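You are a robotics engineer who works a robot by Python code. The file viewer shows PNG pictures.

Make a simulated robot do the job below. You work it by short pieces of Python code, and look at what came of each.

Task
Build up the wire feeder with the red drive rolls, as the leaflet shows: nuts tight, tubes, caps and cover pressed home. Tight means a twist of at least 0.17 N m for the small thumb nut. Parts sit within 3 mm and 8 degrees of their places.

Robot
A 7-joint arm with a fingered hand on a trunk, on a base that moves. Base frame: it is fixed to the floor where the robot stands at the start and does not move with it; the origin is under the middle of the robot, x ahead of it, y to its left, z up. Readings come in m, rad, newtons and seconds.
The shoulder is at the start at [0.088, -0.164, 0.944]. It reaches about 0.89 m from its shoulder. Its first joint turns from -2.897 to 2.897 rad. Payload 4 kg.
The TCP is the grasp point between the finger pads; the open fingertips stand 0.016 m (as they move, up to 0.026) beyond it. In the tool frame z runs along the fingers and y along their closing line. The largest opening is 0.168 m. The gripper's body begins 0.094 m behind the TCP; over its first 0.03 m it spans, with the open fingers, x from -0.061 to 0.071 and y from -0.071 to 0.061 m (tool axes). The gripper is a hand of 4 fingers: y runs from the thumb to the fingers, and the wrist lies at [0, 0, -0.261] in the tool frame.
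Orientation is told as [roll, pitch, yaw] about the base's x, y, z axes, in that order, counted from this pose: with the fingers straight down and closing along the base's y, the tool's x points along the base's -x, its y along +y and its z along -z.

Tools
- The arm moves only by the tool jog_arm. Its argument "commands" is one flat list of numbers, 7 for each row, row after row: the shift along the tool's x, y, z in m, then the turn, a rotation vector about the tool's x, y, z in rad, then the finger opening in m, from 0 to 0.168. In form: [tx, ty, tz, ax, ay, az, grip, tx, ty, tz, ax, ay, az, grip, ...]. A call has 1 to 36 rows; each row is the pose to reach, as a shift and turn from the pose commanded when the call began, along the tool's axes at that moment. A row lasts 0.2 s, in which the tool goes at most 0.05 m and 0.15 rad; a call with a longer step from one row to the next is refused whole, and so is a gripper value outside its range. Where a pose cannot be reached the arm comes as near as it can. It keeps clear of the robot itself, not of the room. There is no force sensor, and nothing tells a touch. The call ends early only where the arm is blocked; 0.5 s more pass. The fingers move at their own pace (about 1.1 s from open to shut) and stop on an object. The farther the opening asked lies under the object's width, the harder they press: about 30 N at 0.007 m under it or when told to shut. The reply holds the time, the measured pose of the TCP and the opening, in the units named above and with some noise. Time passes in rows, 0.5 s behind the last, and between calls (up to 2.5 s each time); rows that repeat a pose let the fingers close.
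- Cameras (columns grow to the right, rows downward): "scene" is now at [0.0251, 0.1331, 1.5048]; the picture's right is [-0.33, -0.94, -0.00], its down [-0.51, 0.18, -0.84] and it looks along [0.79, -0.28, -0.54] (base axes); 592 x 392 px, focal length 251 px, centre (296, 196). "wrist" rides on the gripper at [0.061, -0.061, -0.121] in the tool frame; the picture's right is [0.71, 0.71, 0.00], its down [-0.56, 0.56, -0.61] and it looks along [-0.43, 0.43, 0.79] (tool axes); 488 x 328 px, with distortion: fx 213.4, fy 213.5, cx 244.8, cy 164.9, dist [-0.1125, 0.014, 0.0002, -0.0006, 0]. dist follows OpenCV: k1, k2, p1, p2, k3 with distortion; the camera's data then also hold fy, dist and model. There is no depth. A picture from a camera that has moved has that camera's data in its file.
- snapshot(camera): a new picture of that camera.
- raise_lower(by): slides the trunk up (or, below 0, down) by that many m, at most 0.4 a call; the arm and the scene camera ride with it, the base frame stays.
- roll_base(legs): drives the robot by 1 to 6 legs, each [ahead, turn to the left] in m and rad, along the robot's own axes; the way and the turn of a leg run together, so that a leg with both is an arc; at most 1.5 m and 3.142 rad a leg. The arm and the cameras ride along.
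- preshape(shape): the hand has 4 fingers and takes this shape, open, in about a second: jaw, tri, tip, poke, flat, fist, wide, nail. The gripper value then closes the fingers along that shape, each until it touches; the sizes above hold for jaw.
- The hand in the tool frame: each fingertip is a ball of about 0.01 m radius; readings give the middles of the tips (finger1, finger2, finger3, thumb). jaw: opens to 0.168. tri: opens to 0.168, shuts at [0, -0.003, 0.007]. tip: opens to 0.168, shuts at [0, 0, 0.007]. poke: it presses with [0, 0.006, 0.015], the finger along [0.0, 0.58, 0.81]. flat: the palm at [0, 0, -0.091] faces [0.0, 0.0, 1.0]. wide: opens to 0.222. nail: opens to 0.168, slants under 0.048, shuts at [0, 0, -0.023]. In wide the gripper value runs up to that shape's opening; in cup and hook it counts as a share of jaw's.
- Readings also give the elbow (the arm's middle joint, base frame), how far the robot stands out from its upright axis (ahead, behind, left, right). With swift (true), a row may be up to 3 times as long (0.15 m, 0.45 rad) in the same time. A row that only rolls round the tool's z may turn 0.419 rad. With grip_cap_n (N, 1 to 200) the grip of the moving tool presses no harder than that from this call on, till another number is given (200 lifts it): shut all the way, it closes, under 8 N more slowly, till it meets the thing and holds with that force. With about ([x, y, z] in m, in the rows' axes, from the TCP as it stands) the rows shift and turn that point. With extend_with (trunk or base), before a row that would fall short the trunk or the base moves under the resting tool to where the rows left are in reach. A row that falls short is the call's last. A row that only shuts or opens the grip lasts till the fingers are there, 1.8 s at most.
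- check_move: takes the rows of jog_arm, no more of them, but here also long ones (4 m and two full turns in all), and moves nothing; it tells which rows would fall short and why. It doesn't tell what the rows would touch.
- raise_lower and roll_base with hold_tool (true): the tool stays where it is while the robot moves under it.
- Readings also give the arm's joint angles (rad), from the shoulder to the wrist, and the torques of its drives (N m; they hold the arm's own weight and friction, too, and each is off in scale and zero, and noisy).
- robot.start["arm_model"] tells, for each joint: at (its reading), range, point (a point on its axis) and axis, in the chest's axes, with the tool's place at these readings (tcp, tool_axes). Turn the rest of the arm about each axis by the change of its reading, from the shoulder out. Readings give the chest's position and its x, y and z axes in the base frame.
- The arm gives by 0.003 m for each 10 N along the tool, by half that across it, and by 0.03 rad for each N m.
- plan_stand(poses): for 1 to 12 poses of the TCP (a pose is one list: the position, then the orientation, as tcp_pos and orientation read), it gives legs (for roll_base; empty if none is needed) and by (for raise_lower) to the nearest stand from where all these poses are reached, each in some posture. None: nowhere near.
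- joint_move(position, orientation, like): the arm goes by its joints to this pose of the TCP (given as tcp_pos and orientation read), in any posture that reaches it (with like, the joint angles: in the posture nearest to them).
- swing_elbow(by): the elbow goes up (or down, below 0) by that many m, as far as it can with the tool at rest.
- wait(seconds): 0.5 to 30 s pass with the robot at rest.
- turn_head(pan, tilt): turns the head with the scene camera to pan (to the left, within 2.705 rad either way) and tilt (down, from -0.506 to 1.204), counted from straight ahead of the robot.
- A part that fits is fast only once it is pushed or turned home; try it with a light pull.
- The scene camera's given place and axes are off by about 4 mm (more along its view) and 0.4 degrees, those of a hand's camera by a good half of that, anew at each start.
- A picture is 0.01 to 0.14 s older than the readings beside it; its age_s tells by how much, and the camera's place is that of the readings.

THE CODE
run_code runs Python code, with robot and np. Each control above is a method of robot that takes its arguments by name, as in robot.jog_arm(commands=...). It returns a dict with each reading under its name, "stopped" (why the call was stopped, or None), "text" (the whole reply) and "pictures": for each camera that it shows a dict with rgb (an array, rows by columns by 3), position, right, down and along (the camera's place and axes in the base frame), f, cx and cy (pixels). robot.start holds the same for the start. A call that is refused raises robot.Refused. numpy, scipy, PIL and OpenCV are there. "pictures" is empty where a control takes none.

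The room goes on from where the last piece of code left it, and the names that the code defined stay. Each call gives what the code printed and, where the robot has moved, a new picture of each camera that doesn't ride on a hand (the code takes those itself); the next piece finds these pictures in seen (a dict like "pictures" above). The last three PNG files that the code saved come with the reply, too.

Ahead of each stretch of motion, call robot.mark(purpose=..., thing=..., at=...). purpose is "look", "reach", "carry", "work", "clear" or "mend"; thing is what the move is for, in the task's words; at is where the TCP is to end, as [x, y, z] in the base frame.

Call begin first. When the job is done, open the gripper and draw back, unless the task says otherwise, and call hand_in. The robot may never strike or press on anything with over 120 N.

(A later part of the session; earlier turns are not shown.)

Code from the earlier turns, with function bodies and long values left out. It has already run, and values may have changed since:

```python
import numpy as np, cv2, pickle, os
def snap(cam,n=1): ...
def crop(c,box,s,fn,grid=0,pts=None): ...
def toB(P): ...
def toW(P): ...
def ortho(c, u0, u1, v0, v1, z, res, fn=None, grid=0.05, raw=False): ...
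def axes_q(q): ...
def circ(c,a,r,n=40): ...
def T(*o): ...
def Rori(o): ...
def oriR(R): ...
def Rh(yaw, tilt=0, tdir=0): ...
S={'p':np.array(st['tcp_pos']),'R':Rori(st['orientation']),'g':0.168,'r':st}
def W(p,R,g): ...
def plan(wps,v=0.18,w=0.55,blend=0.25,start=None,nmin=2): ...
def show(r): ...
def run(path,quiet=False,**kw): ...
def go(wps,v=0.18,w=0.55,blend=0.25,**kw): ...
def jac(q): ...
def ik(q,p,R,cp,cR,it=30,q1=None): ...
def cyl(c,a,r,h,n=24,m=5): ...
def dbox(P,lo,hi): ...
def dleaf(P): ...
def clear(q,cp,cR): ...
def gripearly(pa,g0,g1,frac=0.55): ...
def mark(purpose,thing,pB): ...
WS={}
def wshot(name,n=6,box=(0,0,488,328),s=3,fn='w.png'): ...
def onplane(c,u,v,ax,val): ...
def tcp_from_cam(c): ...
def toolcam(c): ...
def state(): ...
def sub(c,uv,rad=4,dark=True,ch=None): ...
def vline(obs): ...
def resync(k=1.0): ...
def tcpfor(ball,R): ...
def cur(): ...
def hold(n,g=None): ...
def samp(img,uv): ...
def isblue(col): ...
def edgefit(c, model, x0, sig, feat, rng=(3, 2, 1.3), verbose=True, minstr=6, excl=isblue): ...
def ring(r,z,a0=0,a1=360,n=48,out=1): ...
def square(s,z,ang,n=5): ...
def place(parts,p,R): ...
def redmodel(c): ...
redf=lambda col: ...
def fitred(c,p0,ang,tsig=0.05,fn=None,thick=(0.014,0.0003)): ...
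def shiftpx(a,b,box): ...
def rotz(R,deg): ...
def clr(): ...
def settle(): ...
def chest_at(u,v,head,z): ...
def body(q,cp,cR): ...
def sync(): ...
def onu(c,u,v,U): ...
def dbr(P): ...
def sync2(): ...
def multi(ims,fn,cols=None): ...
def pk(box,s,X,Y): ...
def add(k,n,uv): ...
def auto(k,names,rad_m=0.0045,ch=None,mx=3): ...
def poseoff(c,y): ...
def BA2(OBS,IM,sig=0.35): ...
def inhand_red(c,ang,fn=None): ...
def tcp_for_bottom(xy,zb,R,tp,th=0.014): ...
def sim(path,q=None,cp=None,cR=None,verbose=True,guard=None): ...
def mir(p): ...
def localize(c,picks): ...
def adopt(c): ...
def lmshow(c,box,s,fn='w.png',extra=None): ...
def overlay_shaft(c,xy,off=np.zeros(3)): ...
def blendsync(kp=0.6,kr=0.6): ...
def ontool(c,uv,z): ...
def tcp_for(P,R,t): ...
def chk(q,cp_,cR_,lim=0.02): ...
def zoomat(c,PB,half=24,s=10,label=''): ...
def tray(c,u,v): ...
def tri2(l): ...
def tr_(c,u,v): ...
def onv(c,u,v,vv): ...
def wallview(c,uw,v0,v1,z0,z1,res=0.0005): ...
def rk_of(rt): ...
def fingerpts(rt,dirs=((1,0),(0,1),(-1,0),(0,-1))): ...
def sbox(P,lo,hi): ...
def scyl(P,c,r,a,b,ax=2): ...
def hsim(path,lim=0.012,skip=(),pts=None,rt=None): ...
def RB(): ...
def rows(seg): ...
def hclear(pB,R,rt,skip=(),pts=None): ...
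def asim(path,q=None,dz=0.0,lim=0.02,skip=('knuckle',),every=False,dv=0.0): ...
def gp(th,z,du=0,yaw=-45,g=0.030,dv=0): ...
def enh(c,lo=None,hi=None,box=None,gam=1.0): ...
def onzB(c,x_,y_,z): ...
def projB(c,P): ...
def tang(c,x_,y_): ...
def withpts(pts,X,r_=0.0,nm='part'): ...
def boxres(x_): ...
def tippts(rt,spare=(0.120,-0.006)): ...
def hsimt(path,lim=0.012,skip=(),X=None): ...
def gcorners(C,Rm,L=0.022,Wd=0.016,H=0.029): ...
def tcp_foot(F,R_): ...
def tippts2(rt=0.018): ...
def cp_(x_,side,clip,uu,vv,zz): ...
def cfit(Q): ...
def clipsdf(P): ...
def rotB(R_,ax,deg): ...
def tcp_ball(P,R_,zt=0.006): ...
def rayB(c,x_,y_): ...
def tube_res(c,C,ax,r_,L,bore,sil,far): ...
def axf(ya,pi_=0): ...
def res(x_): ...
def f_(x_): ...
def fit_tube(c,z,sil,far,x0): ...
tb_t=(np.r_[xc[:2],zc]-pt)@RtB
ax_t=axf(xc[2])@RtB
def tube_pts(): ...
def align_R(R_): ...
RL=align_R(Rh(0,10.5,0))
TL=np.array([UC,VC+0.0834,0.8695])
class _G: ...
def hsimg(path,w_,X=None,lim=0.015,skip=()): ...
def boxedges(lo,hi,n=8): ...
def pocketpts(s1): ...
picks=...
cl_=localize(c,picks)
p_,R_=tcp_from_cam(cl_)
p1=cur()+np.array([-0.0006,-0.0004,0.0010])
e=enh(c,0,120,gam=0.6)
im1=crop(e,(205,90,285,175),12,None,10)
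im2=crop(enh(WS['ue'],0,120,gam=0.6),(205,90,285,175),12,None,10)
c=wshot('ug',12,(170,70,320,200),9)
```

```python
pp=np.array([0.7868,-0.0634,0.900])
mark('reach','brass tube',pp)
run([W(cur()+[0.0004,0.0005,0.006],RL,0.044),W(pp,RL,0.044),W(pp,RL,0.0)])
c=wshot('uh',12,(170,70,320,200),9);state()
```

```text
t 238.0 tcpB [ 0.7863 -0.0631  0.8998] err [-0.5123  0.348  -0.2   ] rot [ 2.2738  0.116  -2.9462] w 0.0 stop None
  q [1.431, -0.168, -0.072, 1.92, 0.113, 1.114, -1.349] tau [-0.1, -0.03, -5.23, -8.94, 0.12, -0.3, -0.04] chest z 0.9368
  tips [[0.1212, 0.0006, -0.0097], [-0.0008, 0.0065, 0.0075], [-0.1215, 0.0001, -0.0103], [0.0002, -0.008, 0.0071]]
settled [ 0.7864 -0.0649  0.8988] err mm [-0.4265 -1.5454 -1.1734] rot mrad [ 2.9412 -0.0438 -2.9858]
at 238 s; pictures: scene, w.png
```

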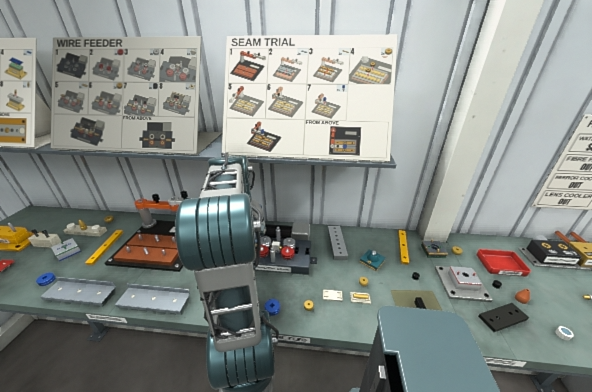

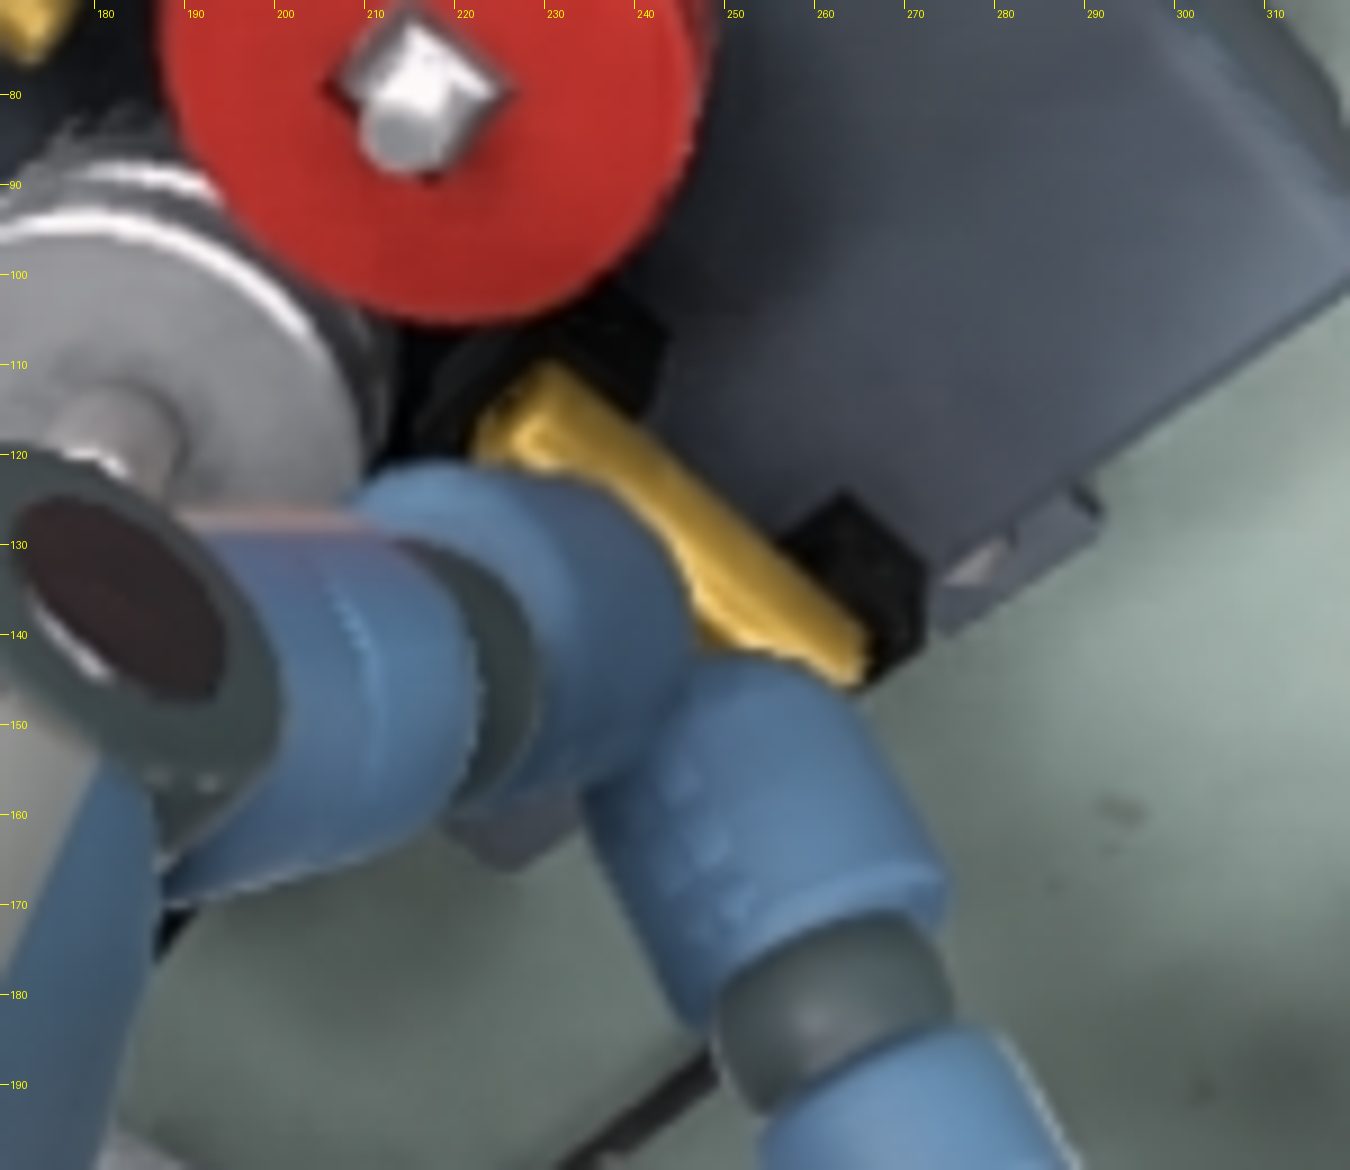

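```python
pq=np.array([0.7878,-0.0632,0.8825])
mark('work','brass tube',pq)
run([W((0.7871,-0.0632,0.8945),RL,0),W((0.7873,-0.0632,0.8895),RL,0),W((0.7876,-0.0632,0.8855),RL,0),W(pq,RL,0)])
c=wshot('ui',12,(170,70,320,200),9);state()
```

```text
t 239.3 tcpB [ 0.787  -0.0636  0.8909] err [-0.7794 -0.446   8.4   ] rot [ 4.9496 -9.9594 -2.3739] w 0.0 stop None
  q [1.429, -0.166, -0.068, 1.955, 0.105, 1.068, -1.34] tau [-0.15, 0.05, -0.93, -1.8, 0.13, 0.34, -0.05] chest z 0.9371
  tips [[0.0981, -0.0003, 0.006], [-0.0001, 0.0061, 0.0062], [-0.0999, 0.0, 0.0042], [-0.0005, -0.008, 0.0058]]
settled [ 0.7879 -0.0652  0.89  ] err mm [ 0.1481 -2.0052  7.4551] rot mrad [  5.1269 -11.9677  -2.3328]
at 239 s; pictures: scene, w.png
```

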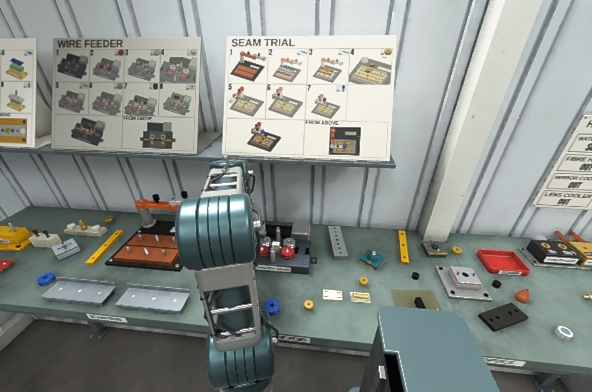

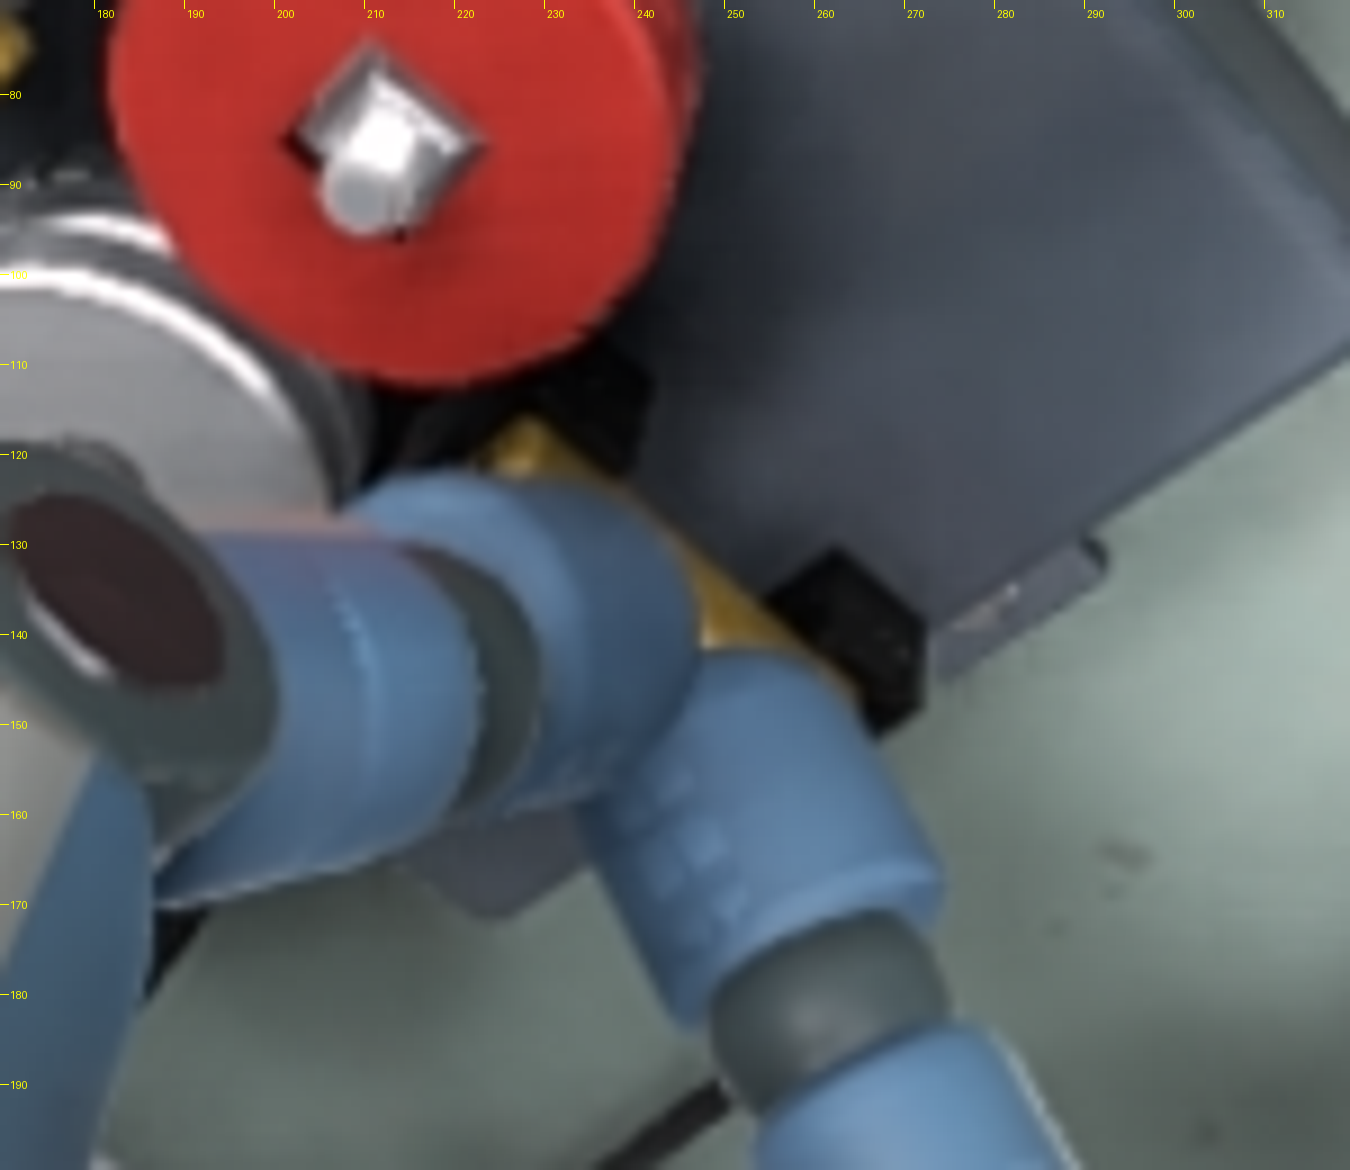

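```python
WS['ui']=dict(snap('wrist',24),r=S['r'])
ims=[]
for k in ('ug','uh','ui'):
    c=WS[k]
    ims.append(ortho(enh(c,0,140,gam=0.7),0.765,0.805,-0.095,-0.035,0.8694,0.00007,None,grid=0.005))
multi(ims,'a.png',cols=2)
```

```text
at 239 s; pictures: a.png
```

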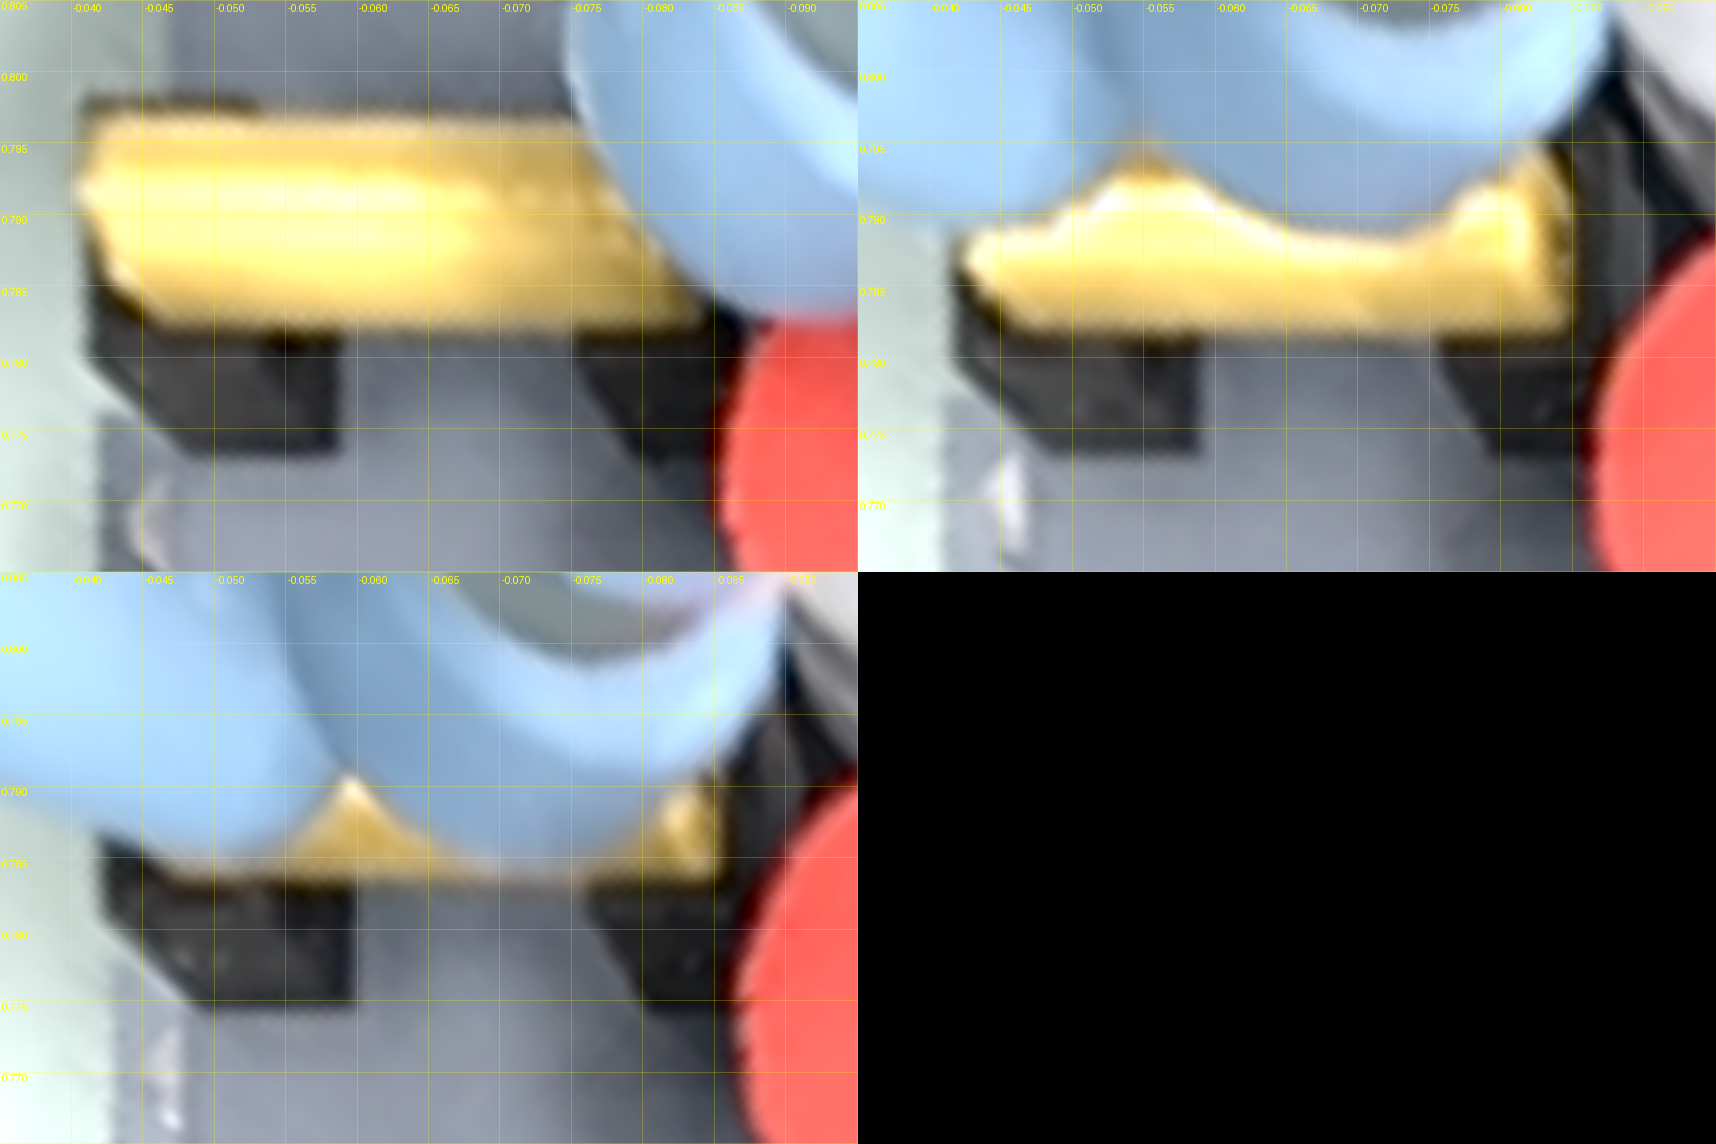

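```python
pq=np.array([0.7884,-0.0630,0.8765])
mark('work','brass tube',pq)
run([W((0.7881,-0.0631,0.8795),RL,0),W(pq,RL,0)])
c=wshot('uj',24,fn=None);state()
ims=[ortho(enh(WS[k],0,140,gam=0.7),0.765,0.805,-0.095,-0.035,0.8694,0.00007,None,grid=0.005) for k in ('ui','uj')]
multi(ims,'a.png',cols=2)
```

```text
t 239.9 tcpB [ 0.7869 -0.0636  0.8906] err [-1.4787 -0.6338 14.1   ] rot [  5.9042 -10.9853  -2.1838] w 0.0 stop None
  q [1.429, -0.164, -0.068, 1.957, 0.103, 1.061, -1.339] tau [-0.25, 0.27, 1.54, 2.54, -0.13, -0.07, -0.01] chest z 0.9374
  tips [[0.0968, 0.0001, 0.0049], [-0.0001, 0.0061, 0.0062], [-0.0969, -0.0006, 0.0042], [0.0003, -0.0065, 0.0058]]
settled [ 0.7851 -0.0642  0.8889] err mm [-3.251  -1.191  12.3678] rot mrad [  5.1301 -13.3017  -1.7097]
at 240 s; pictures: scene, a.png
```

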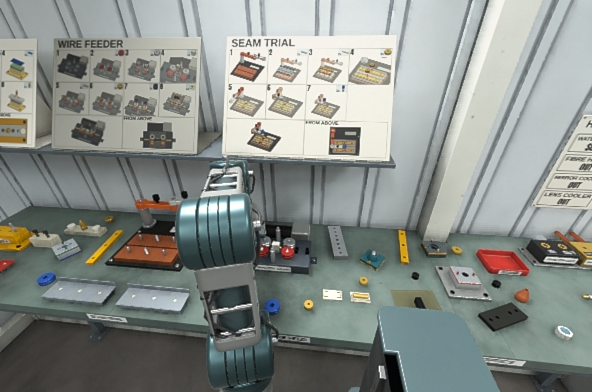

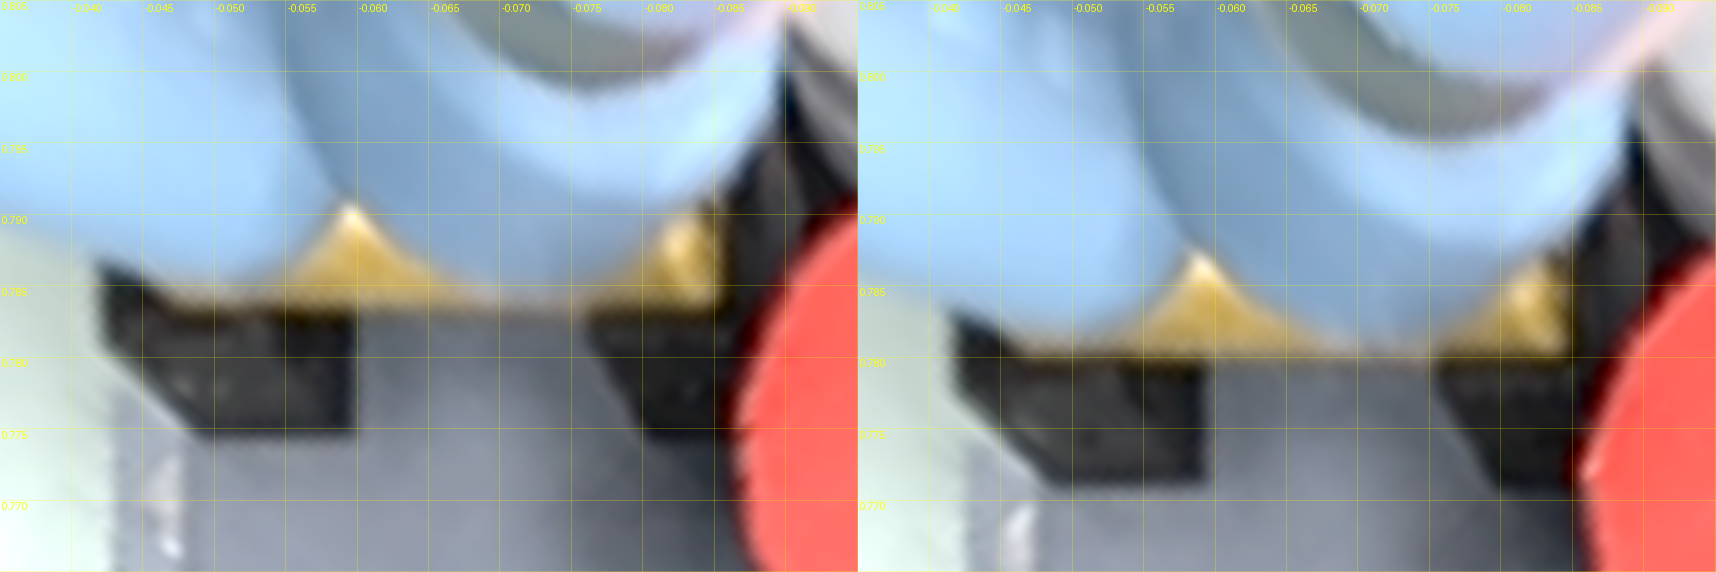

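```python
c=WS['t1_hold']
crop(c,(110,10,215,110),10,'a.png',10)
ortho(c,0.635,0.695,-0.44,-0.365,0.8306,0.00008,'b.png',grid=0.005)
R2t=Rh(-1,2,0)
h2=np.array([0.6643,-0.4038,0.862])
pa=plan([W((0.7865,-0.064,0.905),RL,0),W((0.765,-0.070,0.937),RL,0.02),W((0.700,-0.17,0.942),Rh(0,6,0),0.04),W((0.668,-0.385,0.905),R2t,0.048),W(h2,R2t,0.048)],v=0.2,blend=0.25)
hsimt(pa,0.015);asim(pa)
print(robot.check_move(commands=rows(pa+[W(h2-[0,0,0.0187],R2t,0.048)]))['text'])
hsimt([W(h2,R2t,0.048)]*1,0.02)
S0=dict(S);S.update(p=toW(h2),R=R2t,g=0.048);hsimt([W(h2-[0,0,0.0187],R2t,0.048)],0.02);S.update(S0)
```

```text
{'deck': (0.0056, 'f1d0.0', 0), 'postF': (0.0147, 'f1d0.0', 4), 'rFL': (-0.0001, 'f1d0.2', 0), 'rRL': (0.0026, 'f1d0.2', 0), 'cube': (0.0076, 'spare', 0), 'clips': (-0.0078, 'f1d0.0', 0), 'tube2': (0.0077, 'f0d0.0', 14), 'teal': (0.0126, 'spare', 14)}
n 15 q [ 2.14 -0.02 -0.14  2.12 -0.04  1.14 -2.07] e 0.0 {'shelf/j6': (0.0125, 0), 'leaf/j6': (0.0115, 0)}
every row is in reach
fingertips at the last pose, as now bent (base frame): [[0.612, -0.33, 0.836], [0.708, -0.314, 0.838], [0.805, -0.31, 0.843], [0.71, -0.327, 0.838]]
{'gearbox': (0.0066, 'spare', 0), 'deck': (-0.0025, 'f0d0.0', 0), 'rFR': (0.0189, 'f0d0.4', 0), 'tube2': (0.0067, 'f1d0.0', 0), 'teal': (0.0126, 'spare', 0)}
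{'bench': (0.007, 'f1d0.0', 0), 'tube2': (-0.0038, 'f0d0.0', 0), 'teal': (0.0022, 'spare', 0), 'bar': (0.0157, 'spare', 0)}
at 240 s; pictures: scene, a.png, b.png
```

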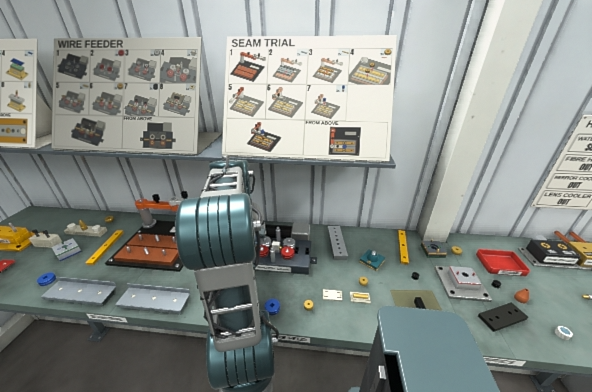

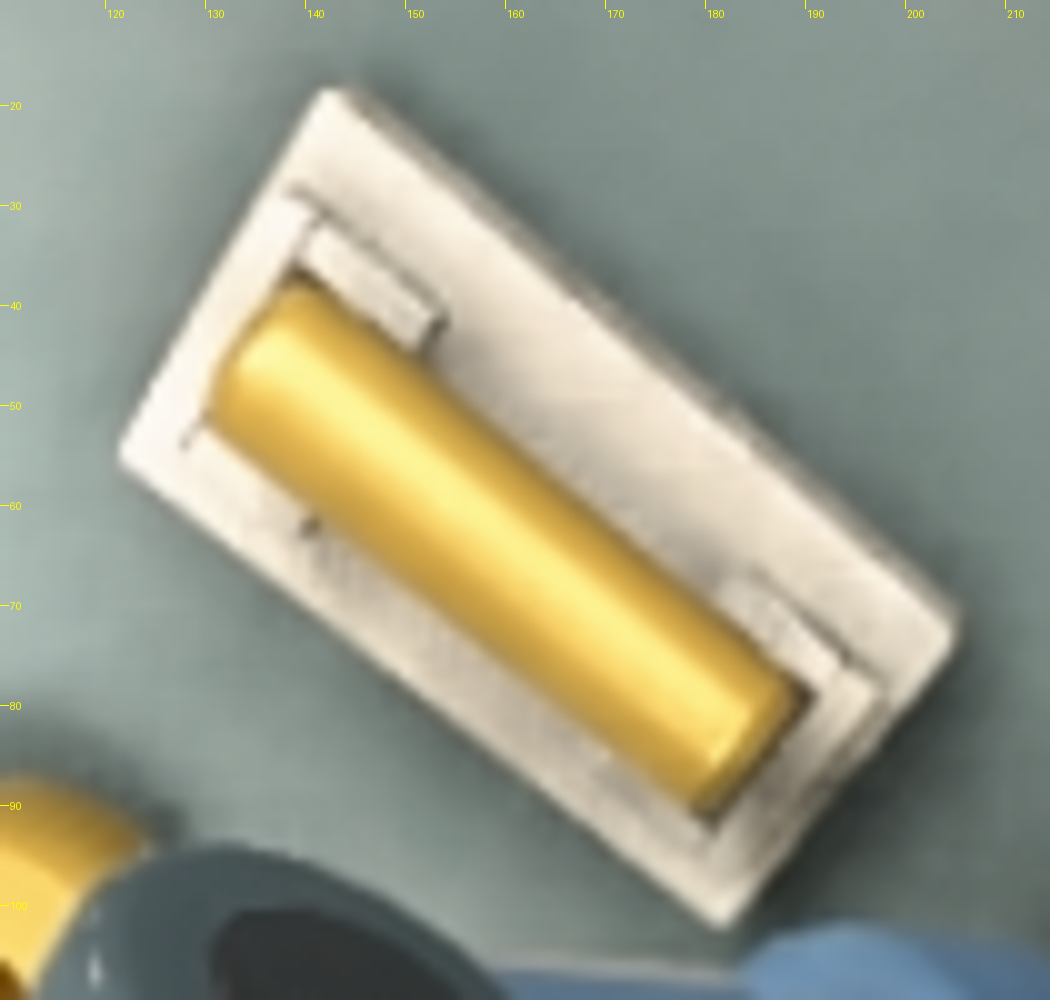

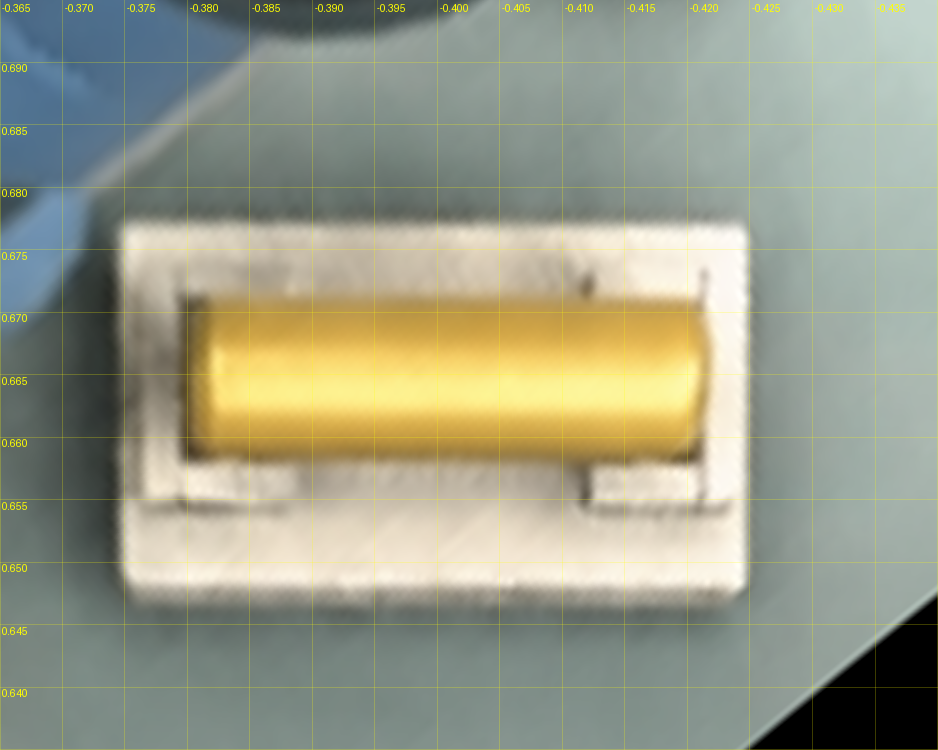

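```python
R2t=Rh(-0.5,2,0)
h2=np.array([0.6640,-0.4020,0.862])
pa=plan([W((0.7868,-0.0635,0.905),RL,0),W((0.765,-0.070,0.937),RL,0.02),W((0.700,-0.17,0.942),Rh(0,6,0),0.04),W((0.668,-0.385,0.905),R2t,0.048),W(h2,R2t,0.048)],v=0.2,blend=0.25)
mark('clear','brass tube',toB(pa[2][0]))
mark('reach','brass tube',h2)
run(pa);state()
c=wshot('va',12)
ortho(c,0.635,0.695,-0.44,-0.365,0.8306,0.00008,'b.png',grid=0.005)
```

```text
t 243.4 tcpB [ 0.6624 -0.4014  0.8649] err [-1.5787  0.6486  2.9   ] rot [ 1.6705 -3.1076  2.2937] w 0.0455 stop None
  q [2.15, -0.014, -0.166, 2.128, -0.058, 1.148, -2.082] tau [-0.44, -0.34, -4.23, -8.15, 0.1, -0.15, -0.07] chest z 0.9357
  tips [[0.1233, -0.0006, -0.013], [0.0007, 0.0334, 0.007], [-0.1245, 0.0005, -0.0135], [0.0012, -0.0328, 0.0067]]
settled [ 0.6619 -0.4024  0.8626] err mm [-2.1285 -0.4465  0.5597] rot mrad [ 2.7971 -4.4013  2.8293]
at 243 s; pictures: scene, w.png, b.png
```

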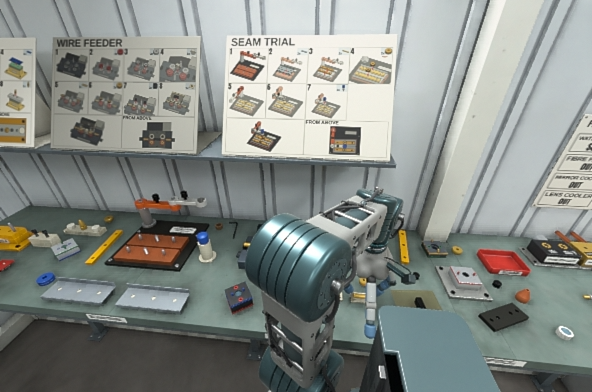

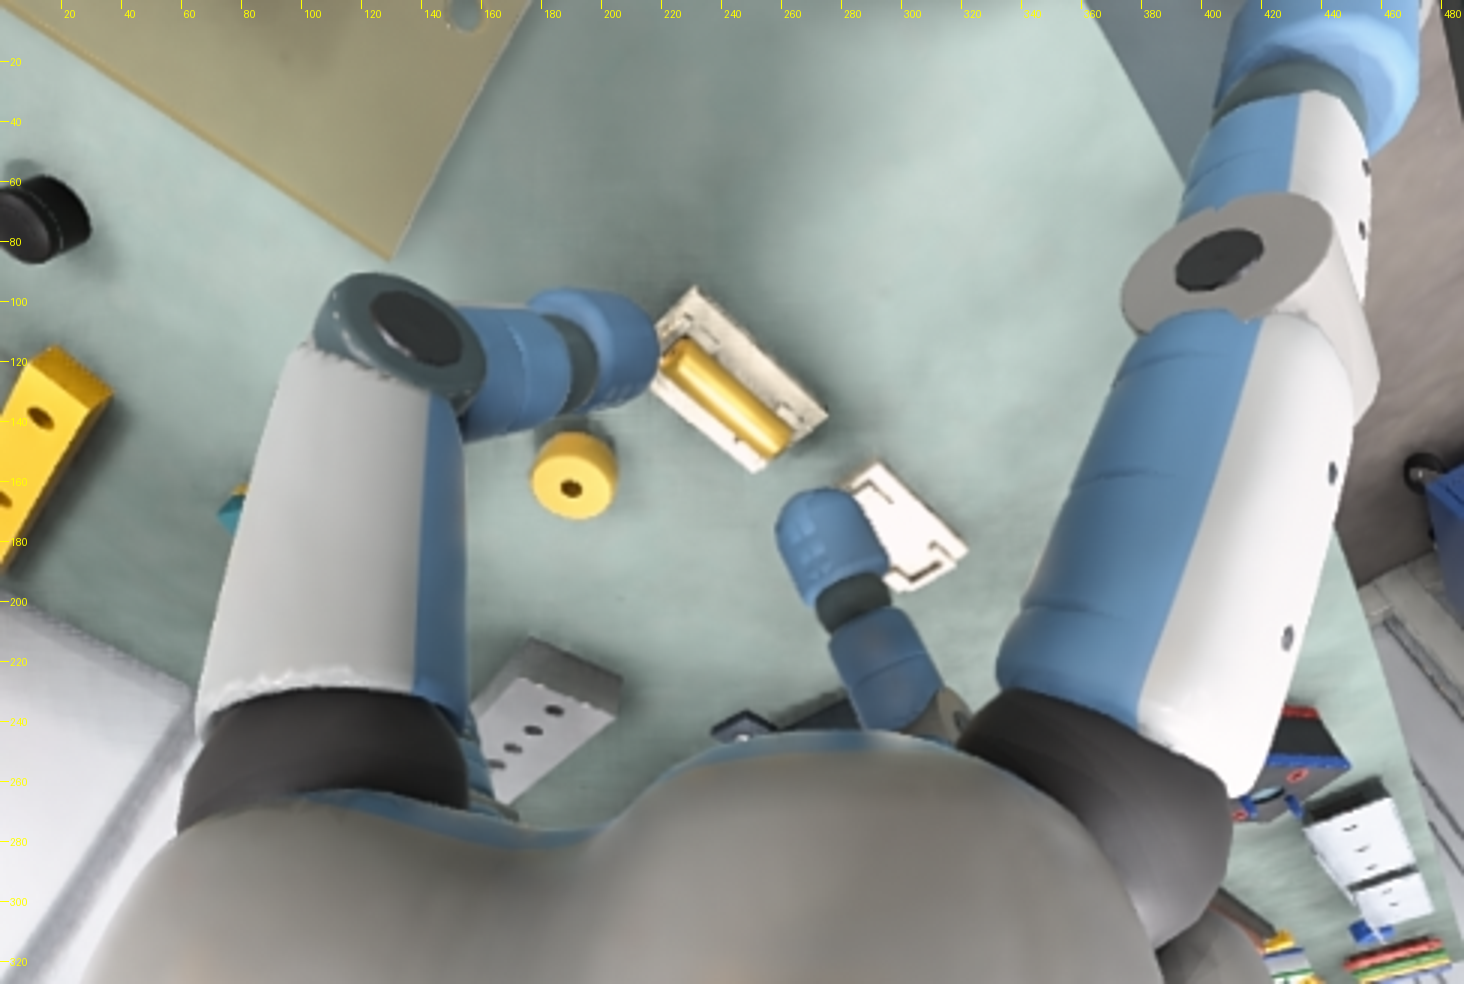

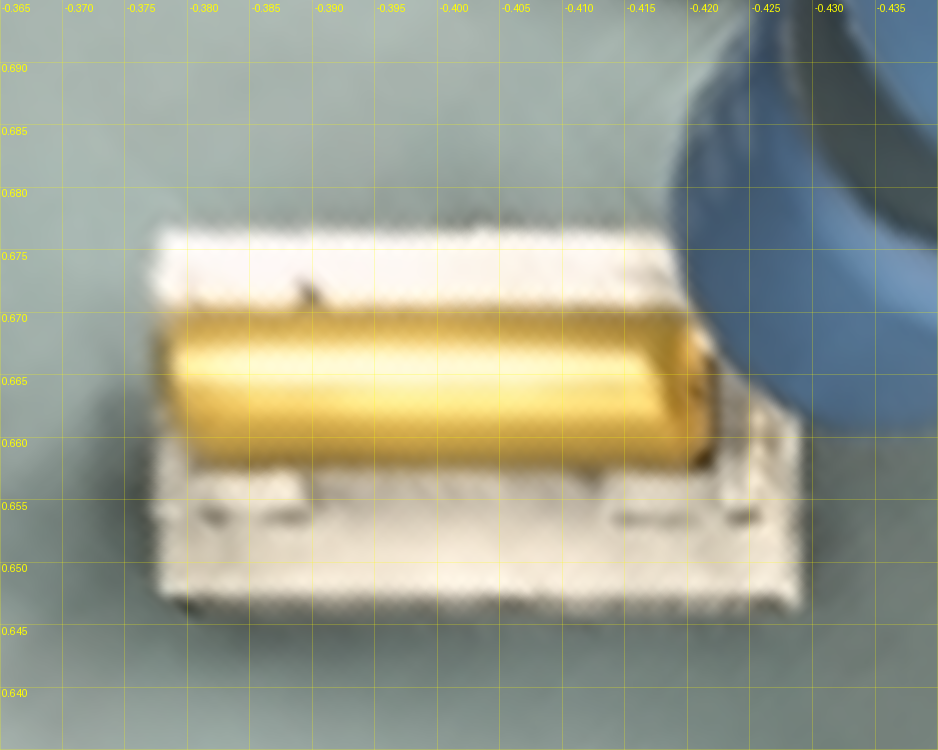

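```python
for k in ('to','tp','tq','ua','ub','uc'):
    c=WS[k];print(k,'cmd',toB(c['cmd'][0]),round(c['cmd'][2],4),'cam',toB(tcp_from_cam(c)[0]),'read',toB(np.array(c['r']['tcp_pos'])),'J4',c['r']['joint torques'][3],'w',c['r']['width'])
p2=np.array([0.6647,-0.4007,0.8433])
mark('reach','brass tube',p2)
run(plan([W(p2+[0,0,0.008],R2t,0.048),W(p2,R2t,0.048)],v=0.06,blend=0.1));state()
c=wshot('vb',12,(170,70,320,200),7)
ortho(c,0.635,0.695,-0.44,-0.365,0.8306,0.00008,'b.png',grid=0.005)
```

```text
to cmd [ 0.6645 -0.3243  0.8414] 0.0 cam [ 0.6636 -0.3247  0.8399] read [ 0.6647 -0.3249  0.8425] J4 -8.26 w 0.0106
tp cmd [ 0.6645 -0.3243  0.8422] 0.0 cam [ 0.6635 -0.3248  0.8399] read [ 0.6647 -0.3249  0.8425] J4 -9.5 w 0.0105
tq cmd [ 0.6645 -0.3243  0.8442] 0.0 cam [ 0.6635 -0.3247  0.8402] read [ 0.6648 -0.3254  0.8419] J4 -11.81 w 0.0103
ua cmd [ 0.6643 -0.3261  0.8592] 0.048 cam [ 0.6645 -0.3263  0.859 ] read [ 0.6646 -0.3267  0.8597] J4 -8.84 w 0.0489
ub cmd [ 0.6651 -0.3251  0.8433] 0.0 cam [ 0.6649 -0.3256  0.8429] read [ 0.6644 -0.326   0.8425] J4 -8.31 w 0.0388
uc cmd [ 0.6651 -0.3251  0.8593] 0.0 cam [ 0.6651 -0.3253  0.8586] read [ 0.6649 -0.3249  0.8608] J4 -8.85 w 0.0379
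t 244.4 tcpB [ 0.6639 -0.4016  0.8436] err [-0.8021 -0.934   0.3   ] rot [ 3.6691 -3.1228  2.3666] w 0.0455 stop None
  q [2.145, -0.014, -0.138, 2.175, -0.049, 1.075, -2.086] tau [0.12, 0.0, -4.51, -7.94, 0.07, -0.14, -0.04] chest z 0.9357
  tips [[0.1233, -0.0006, -0.013], [0.0007, 0.0334, 0.007], [-0.1245, 0.0005, -0.0135], [0.0012, -0.0328, 0.0067]]
settled [ 0.6645 -0.4016  0.8426] err mm [-0.2349 -0.9402 -0.7422] rot mrad [ 3.2791 -3.928   2.2615]
at 244 s; pictures: scene, w.png, b.png
```

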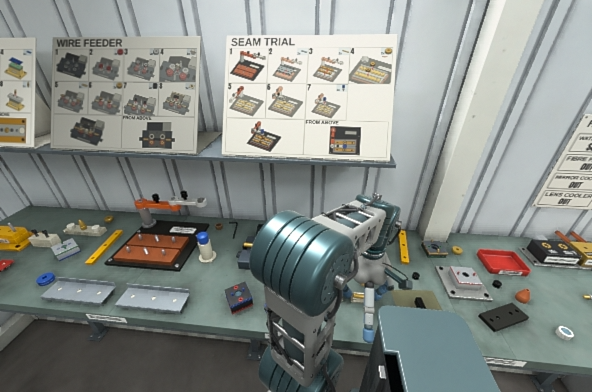

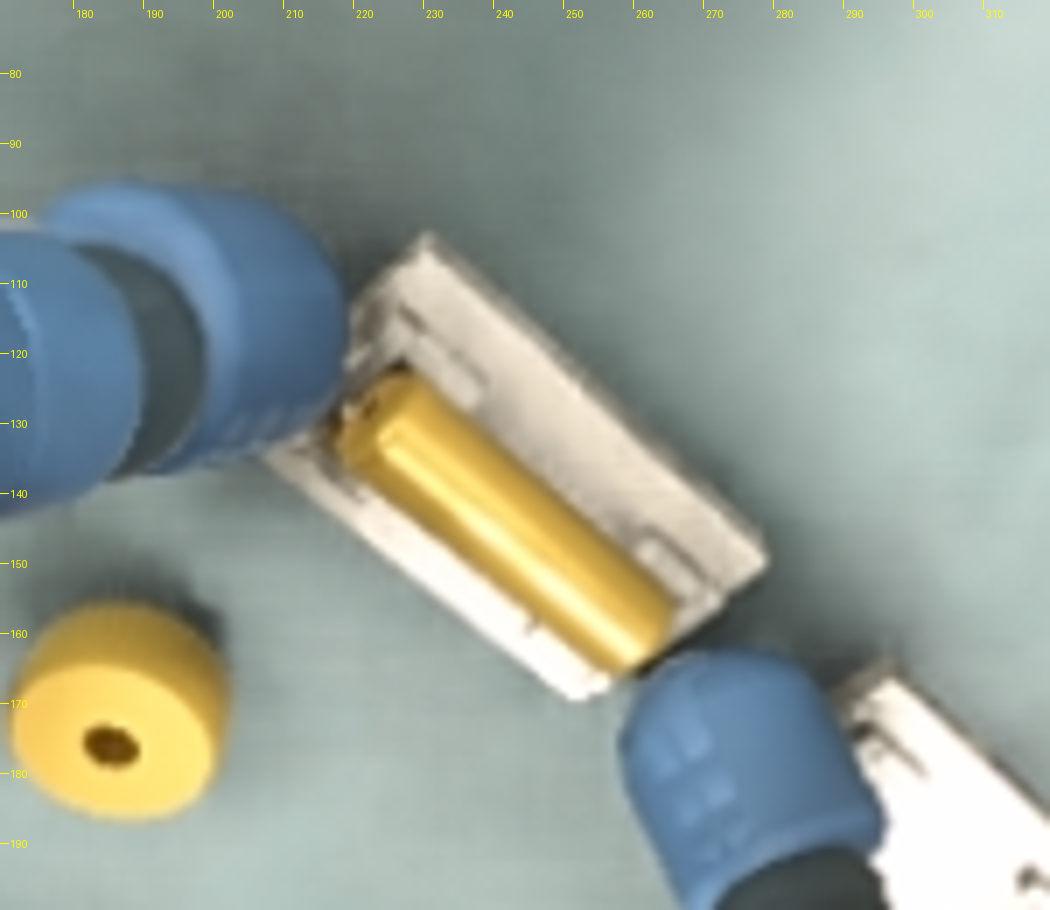

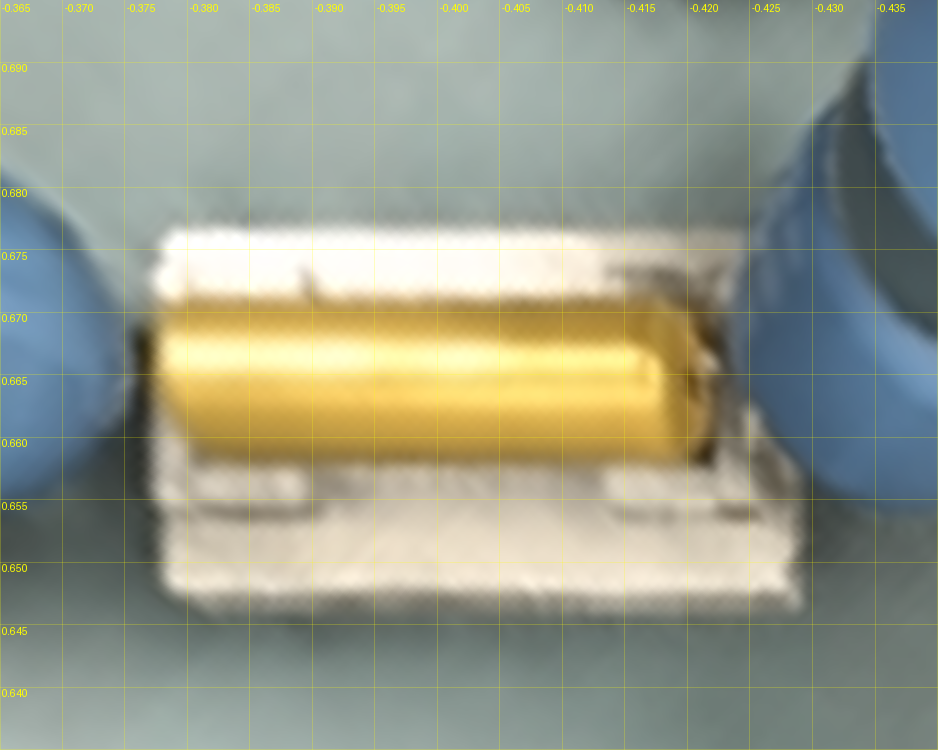

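```python
p2=cur()+[0,0.0005,0]
run([W(p2,R2t,0),W(p2,R2t,0)],grip_cap_n=8)
if 0.036<S['r']['width']<0.041:
    mark('carry','brass tube',p2+[0,0,0.016])
    run([W(p2+[0,0,dz],R2t,0) for dz in (0,0.001,0.003,0.008,0.016)])
state()
c=wshot('vc',16,(170,70,320,200),7)
crop(WS['t1_hold'],(170,70,320,200),7,'b.png',10)
```

```text
t 245.5 tcpB [ 0.6648 -0.4014  0.8453] err [ 0.1278 -1.2462  2.    ] rot [ 3.6691 -3.1228  2.3666] w 0.0357 stop None
  q [2.143, -0.016, -0.141, 2.176, -0.047, 1.075, -2.086] tau [-0.72, -0.2, -4.4, -7.71, 0.02, 0.06, -0.04] chest z 0.9357
  tips [[0.116, 0.0001, -0.0059], [0.0002, 0.0272, 0.0068], [-0.1166, -0.0003, -0.0064], [0.0003, -0.0274, 0.0066]]
settled [ 0.664  -0.4009  0.8437] err mm [-0.708  -0.6898  0.3754] rot mrad [ 3.6781 -5.3509  2.5982]
at 246 s; pictures: scene, w.png, b.png
```

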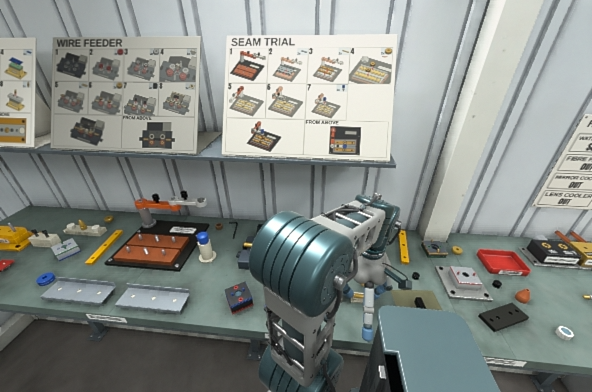

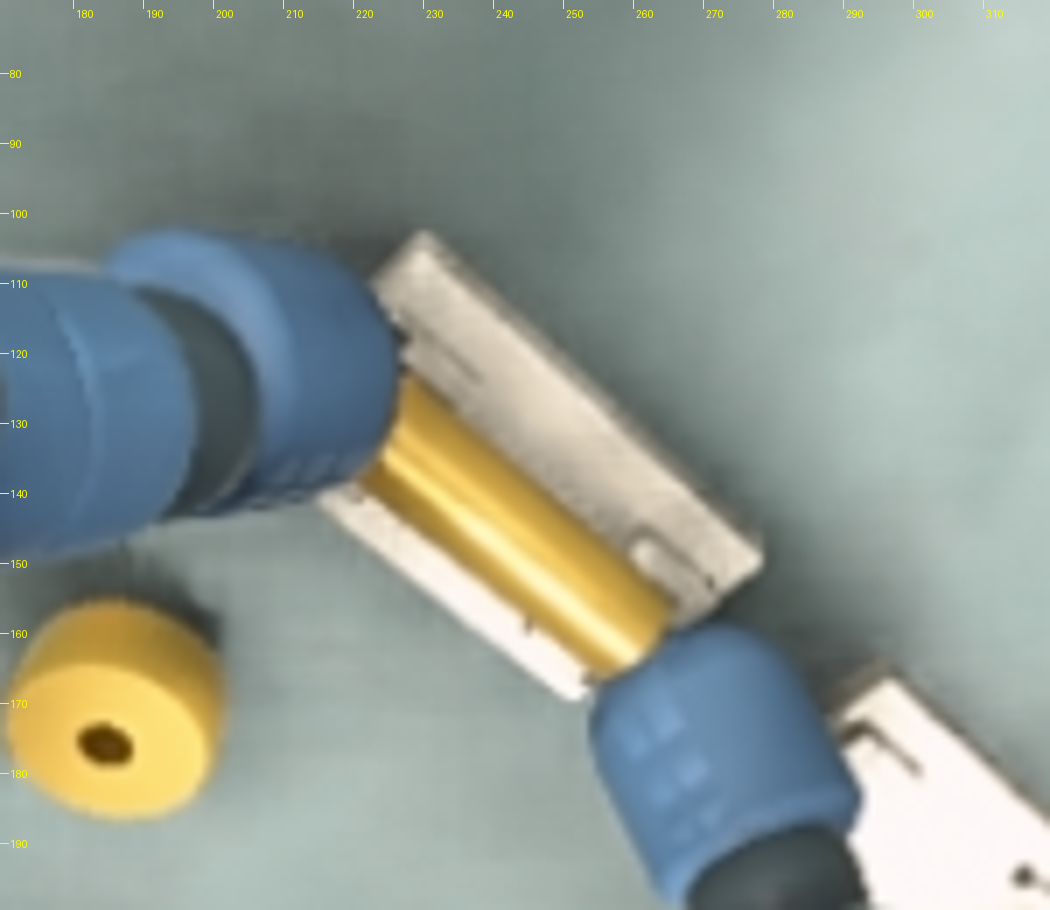

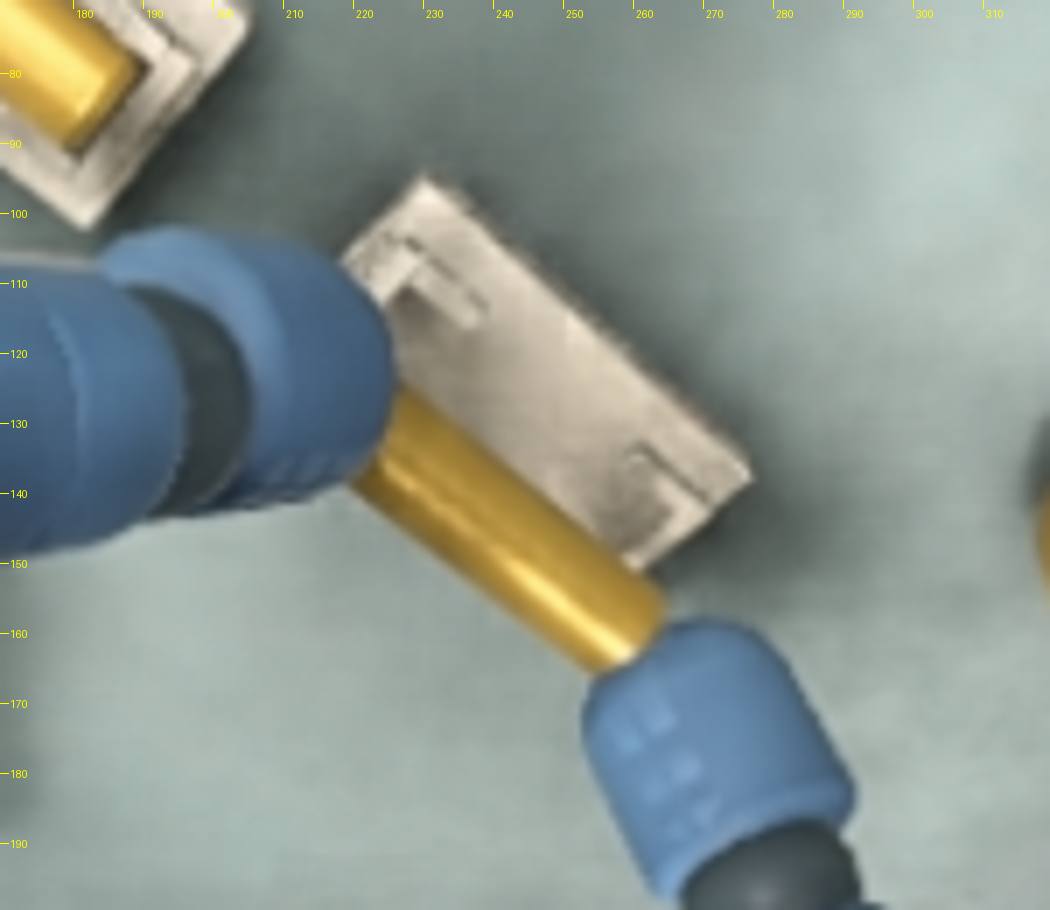

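```python
mark('carry','brass tube',p2+[0,0,0.016])
run([W(p2+[0,0,dz],R2t,0) for dz in (0.0002,0.0006,0.0012,0.003,0.008,0.016)])
state()
c=wshot('vd',16,(170,70,320,200),7)
```

```text
t 247.2 tcpB [ 0.6652 -0.4007  0.8596] err [ 0.5233 -0.4889  0.3   ] rot [ 1.6705 -3.1076  2.2937] w 0.0359 stop None
  q [2.161, -0.045, -0.159, 2.135, -0.052, 1.133, -2.068] tau [0.33, 0.34, -4.15, -8.74, -0.07, -0.06, -0.01] chest z 0.9357
  tips [[0.098, 0.0004, 0.005], [0.0002, 0.0272, 0.0068], [-0.0983, 0.0002, 0.0051], [0.0003, -0.0274, 0.0066]]
settled [ 0.6654 -0.4002  0.8595] err mm [0.7333 0.01   0.2111] rot mrad [ 1.2004 -3.6025  2.3877]
at 247 s; pictures: scene, w.png
```

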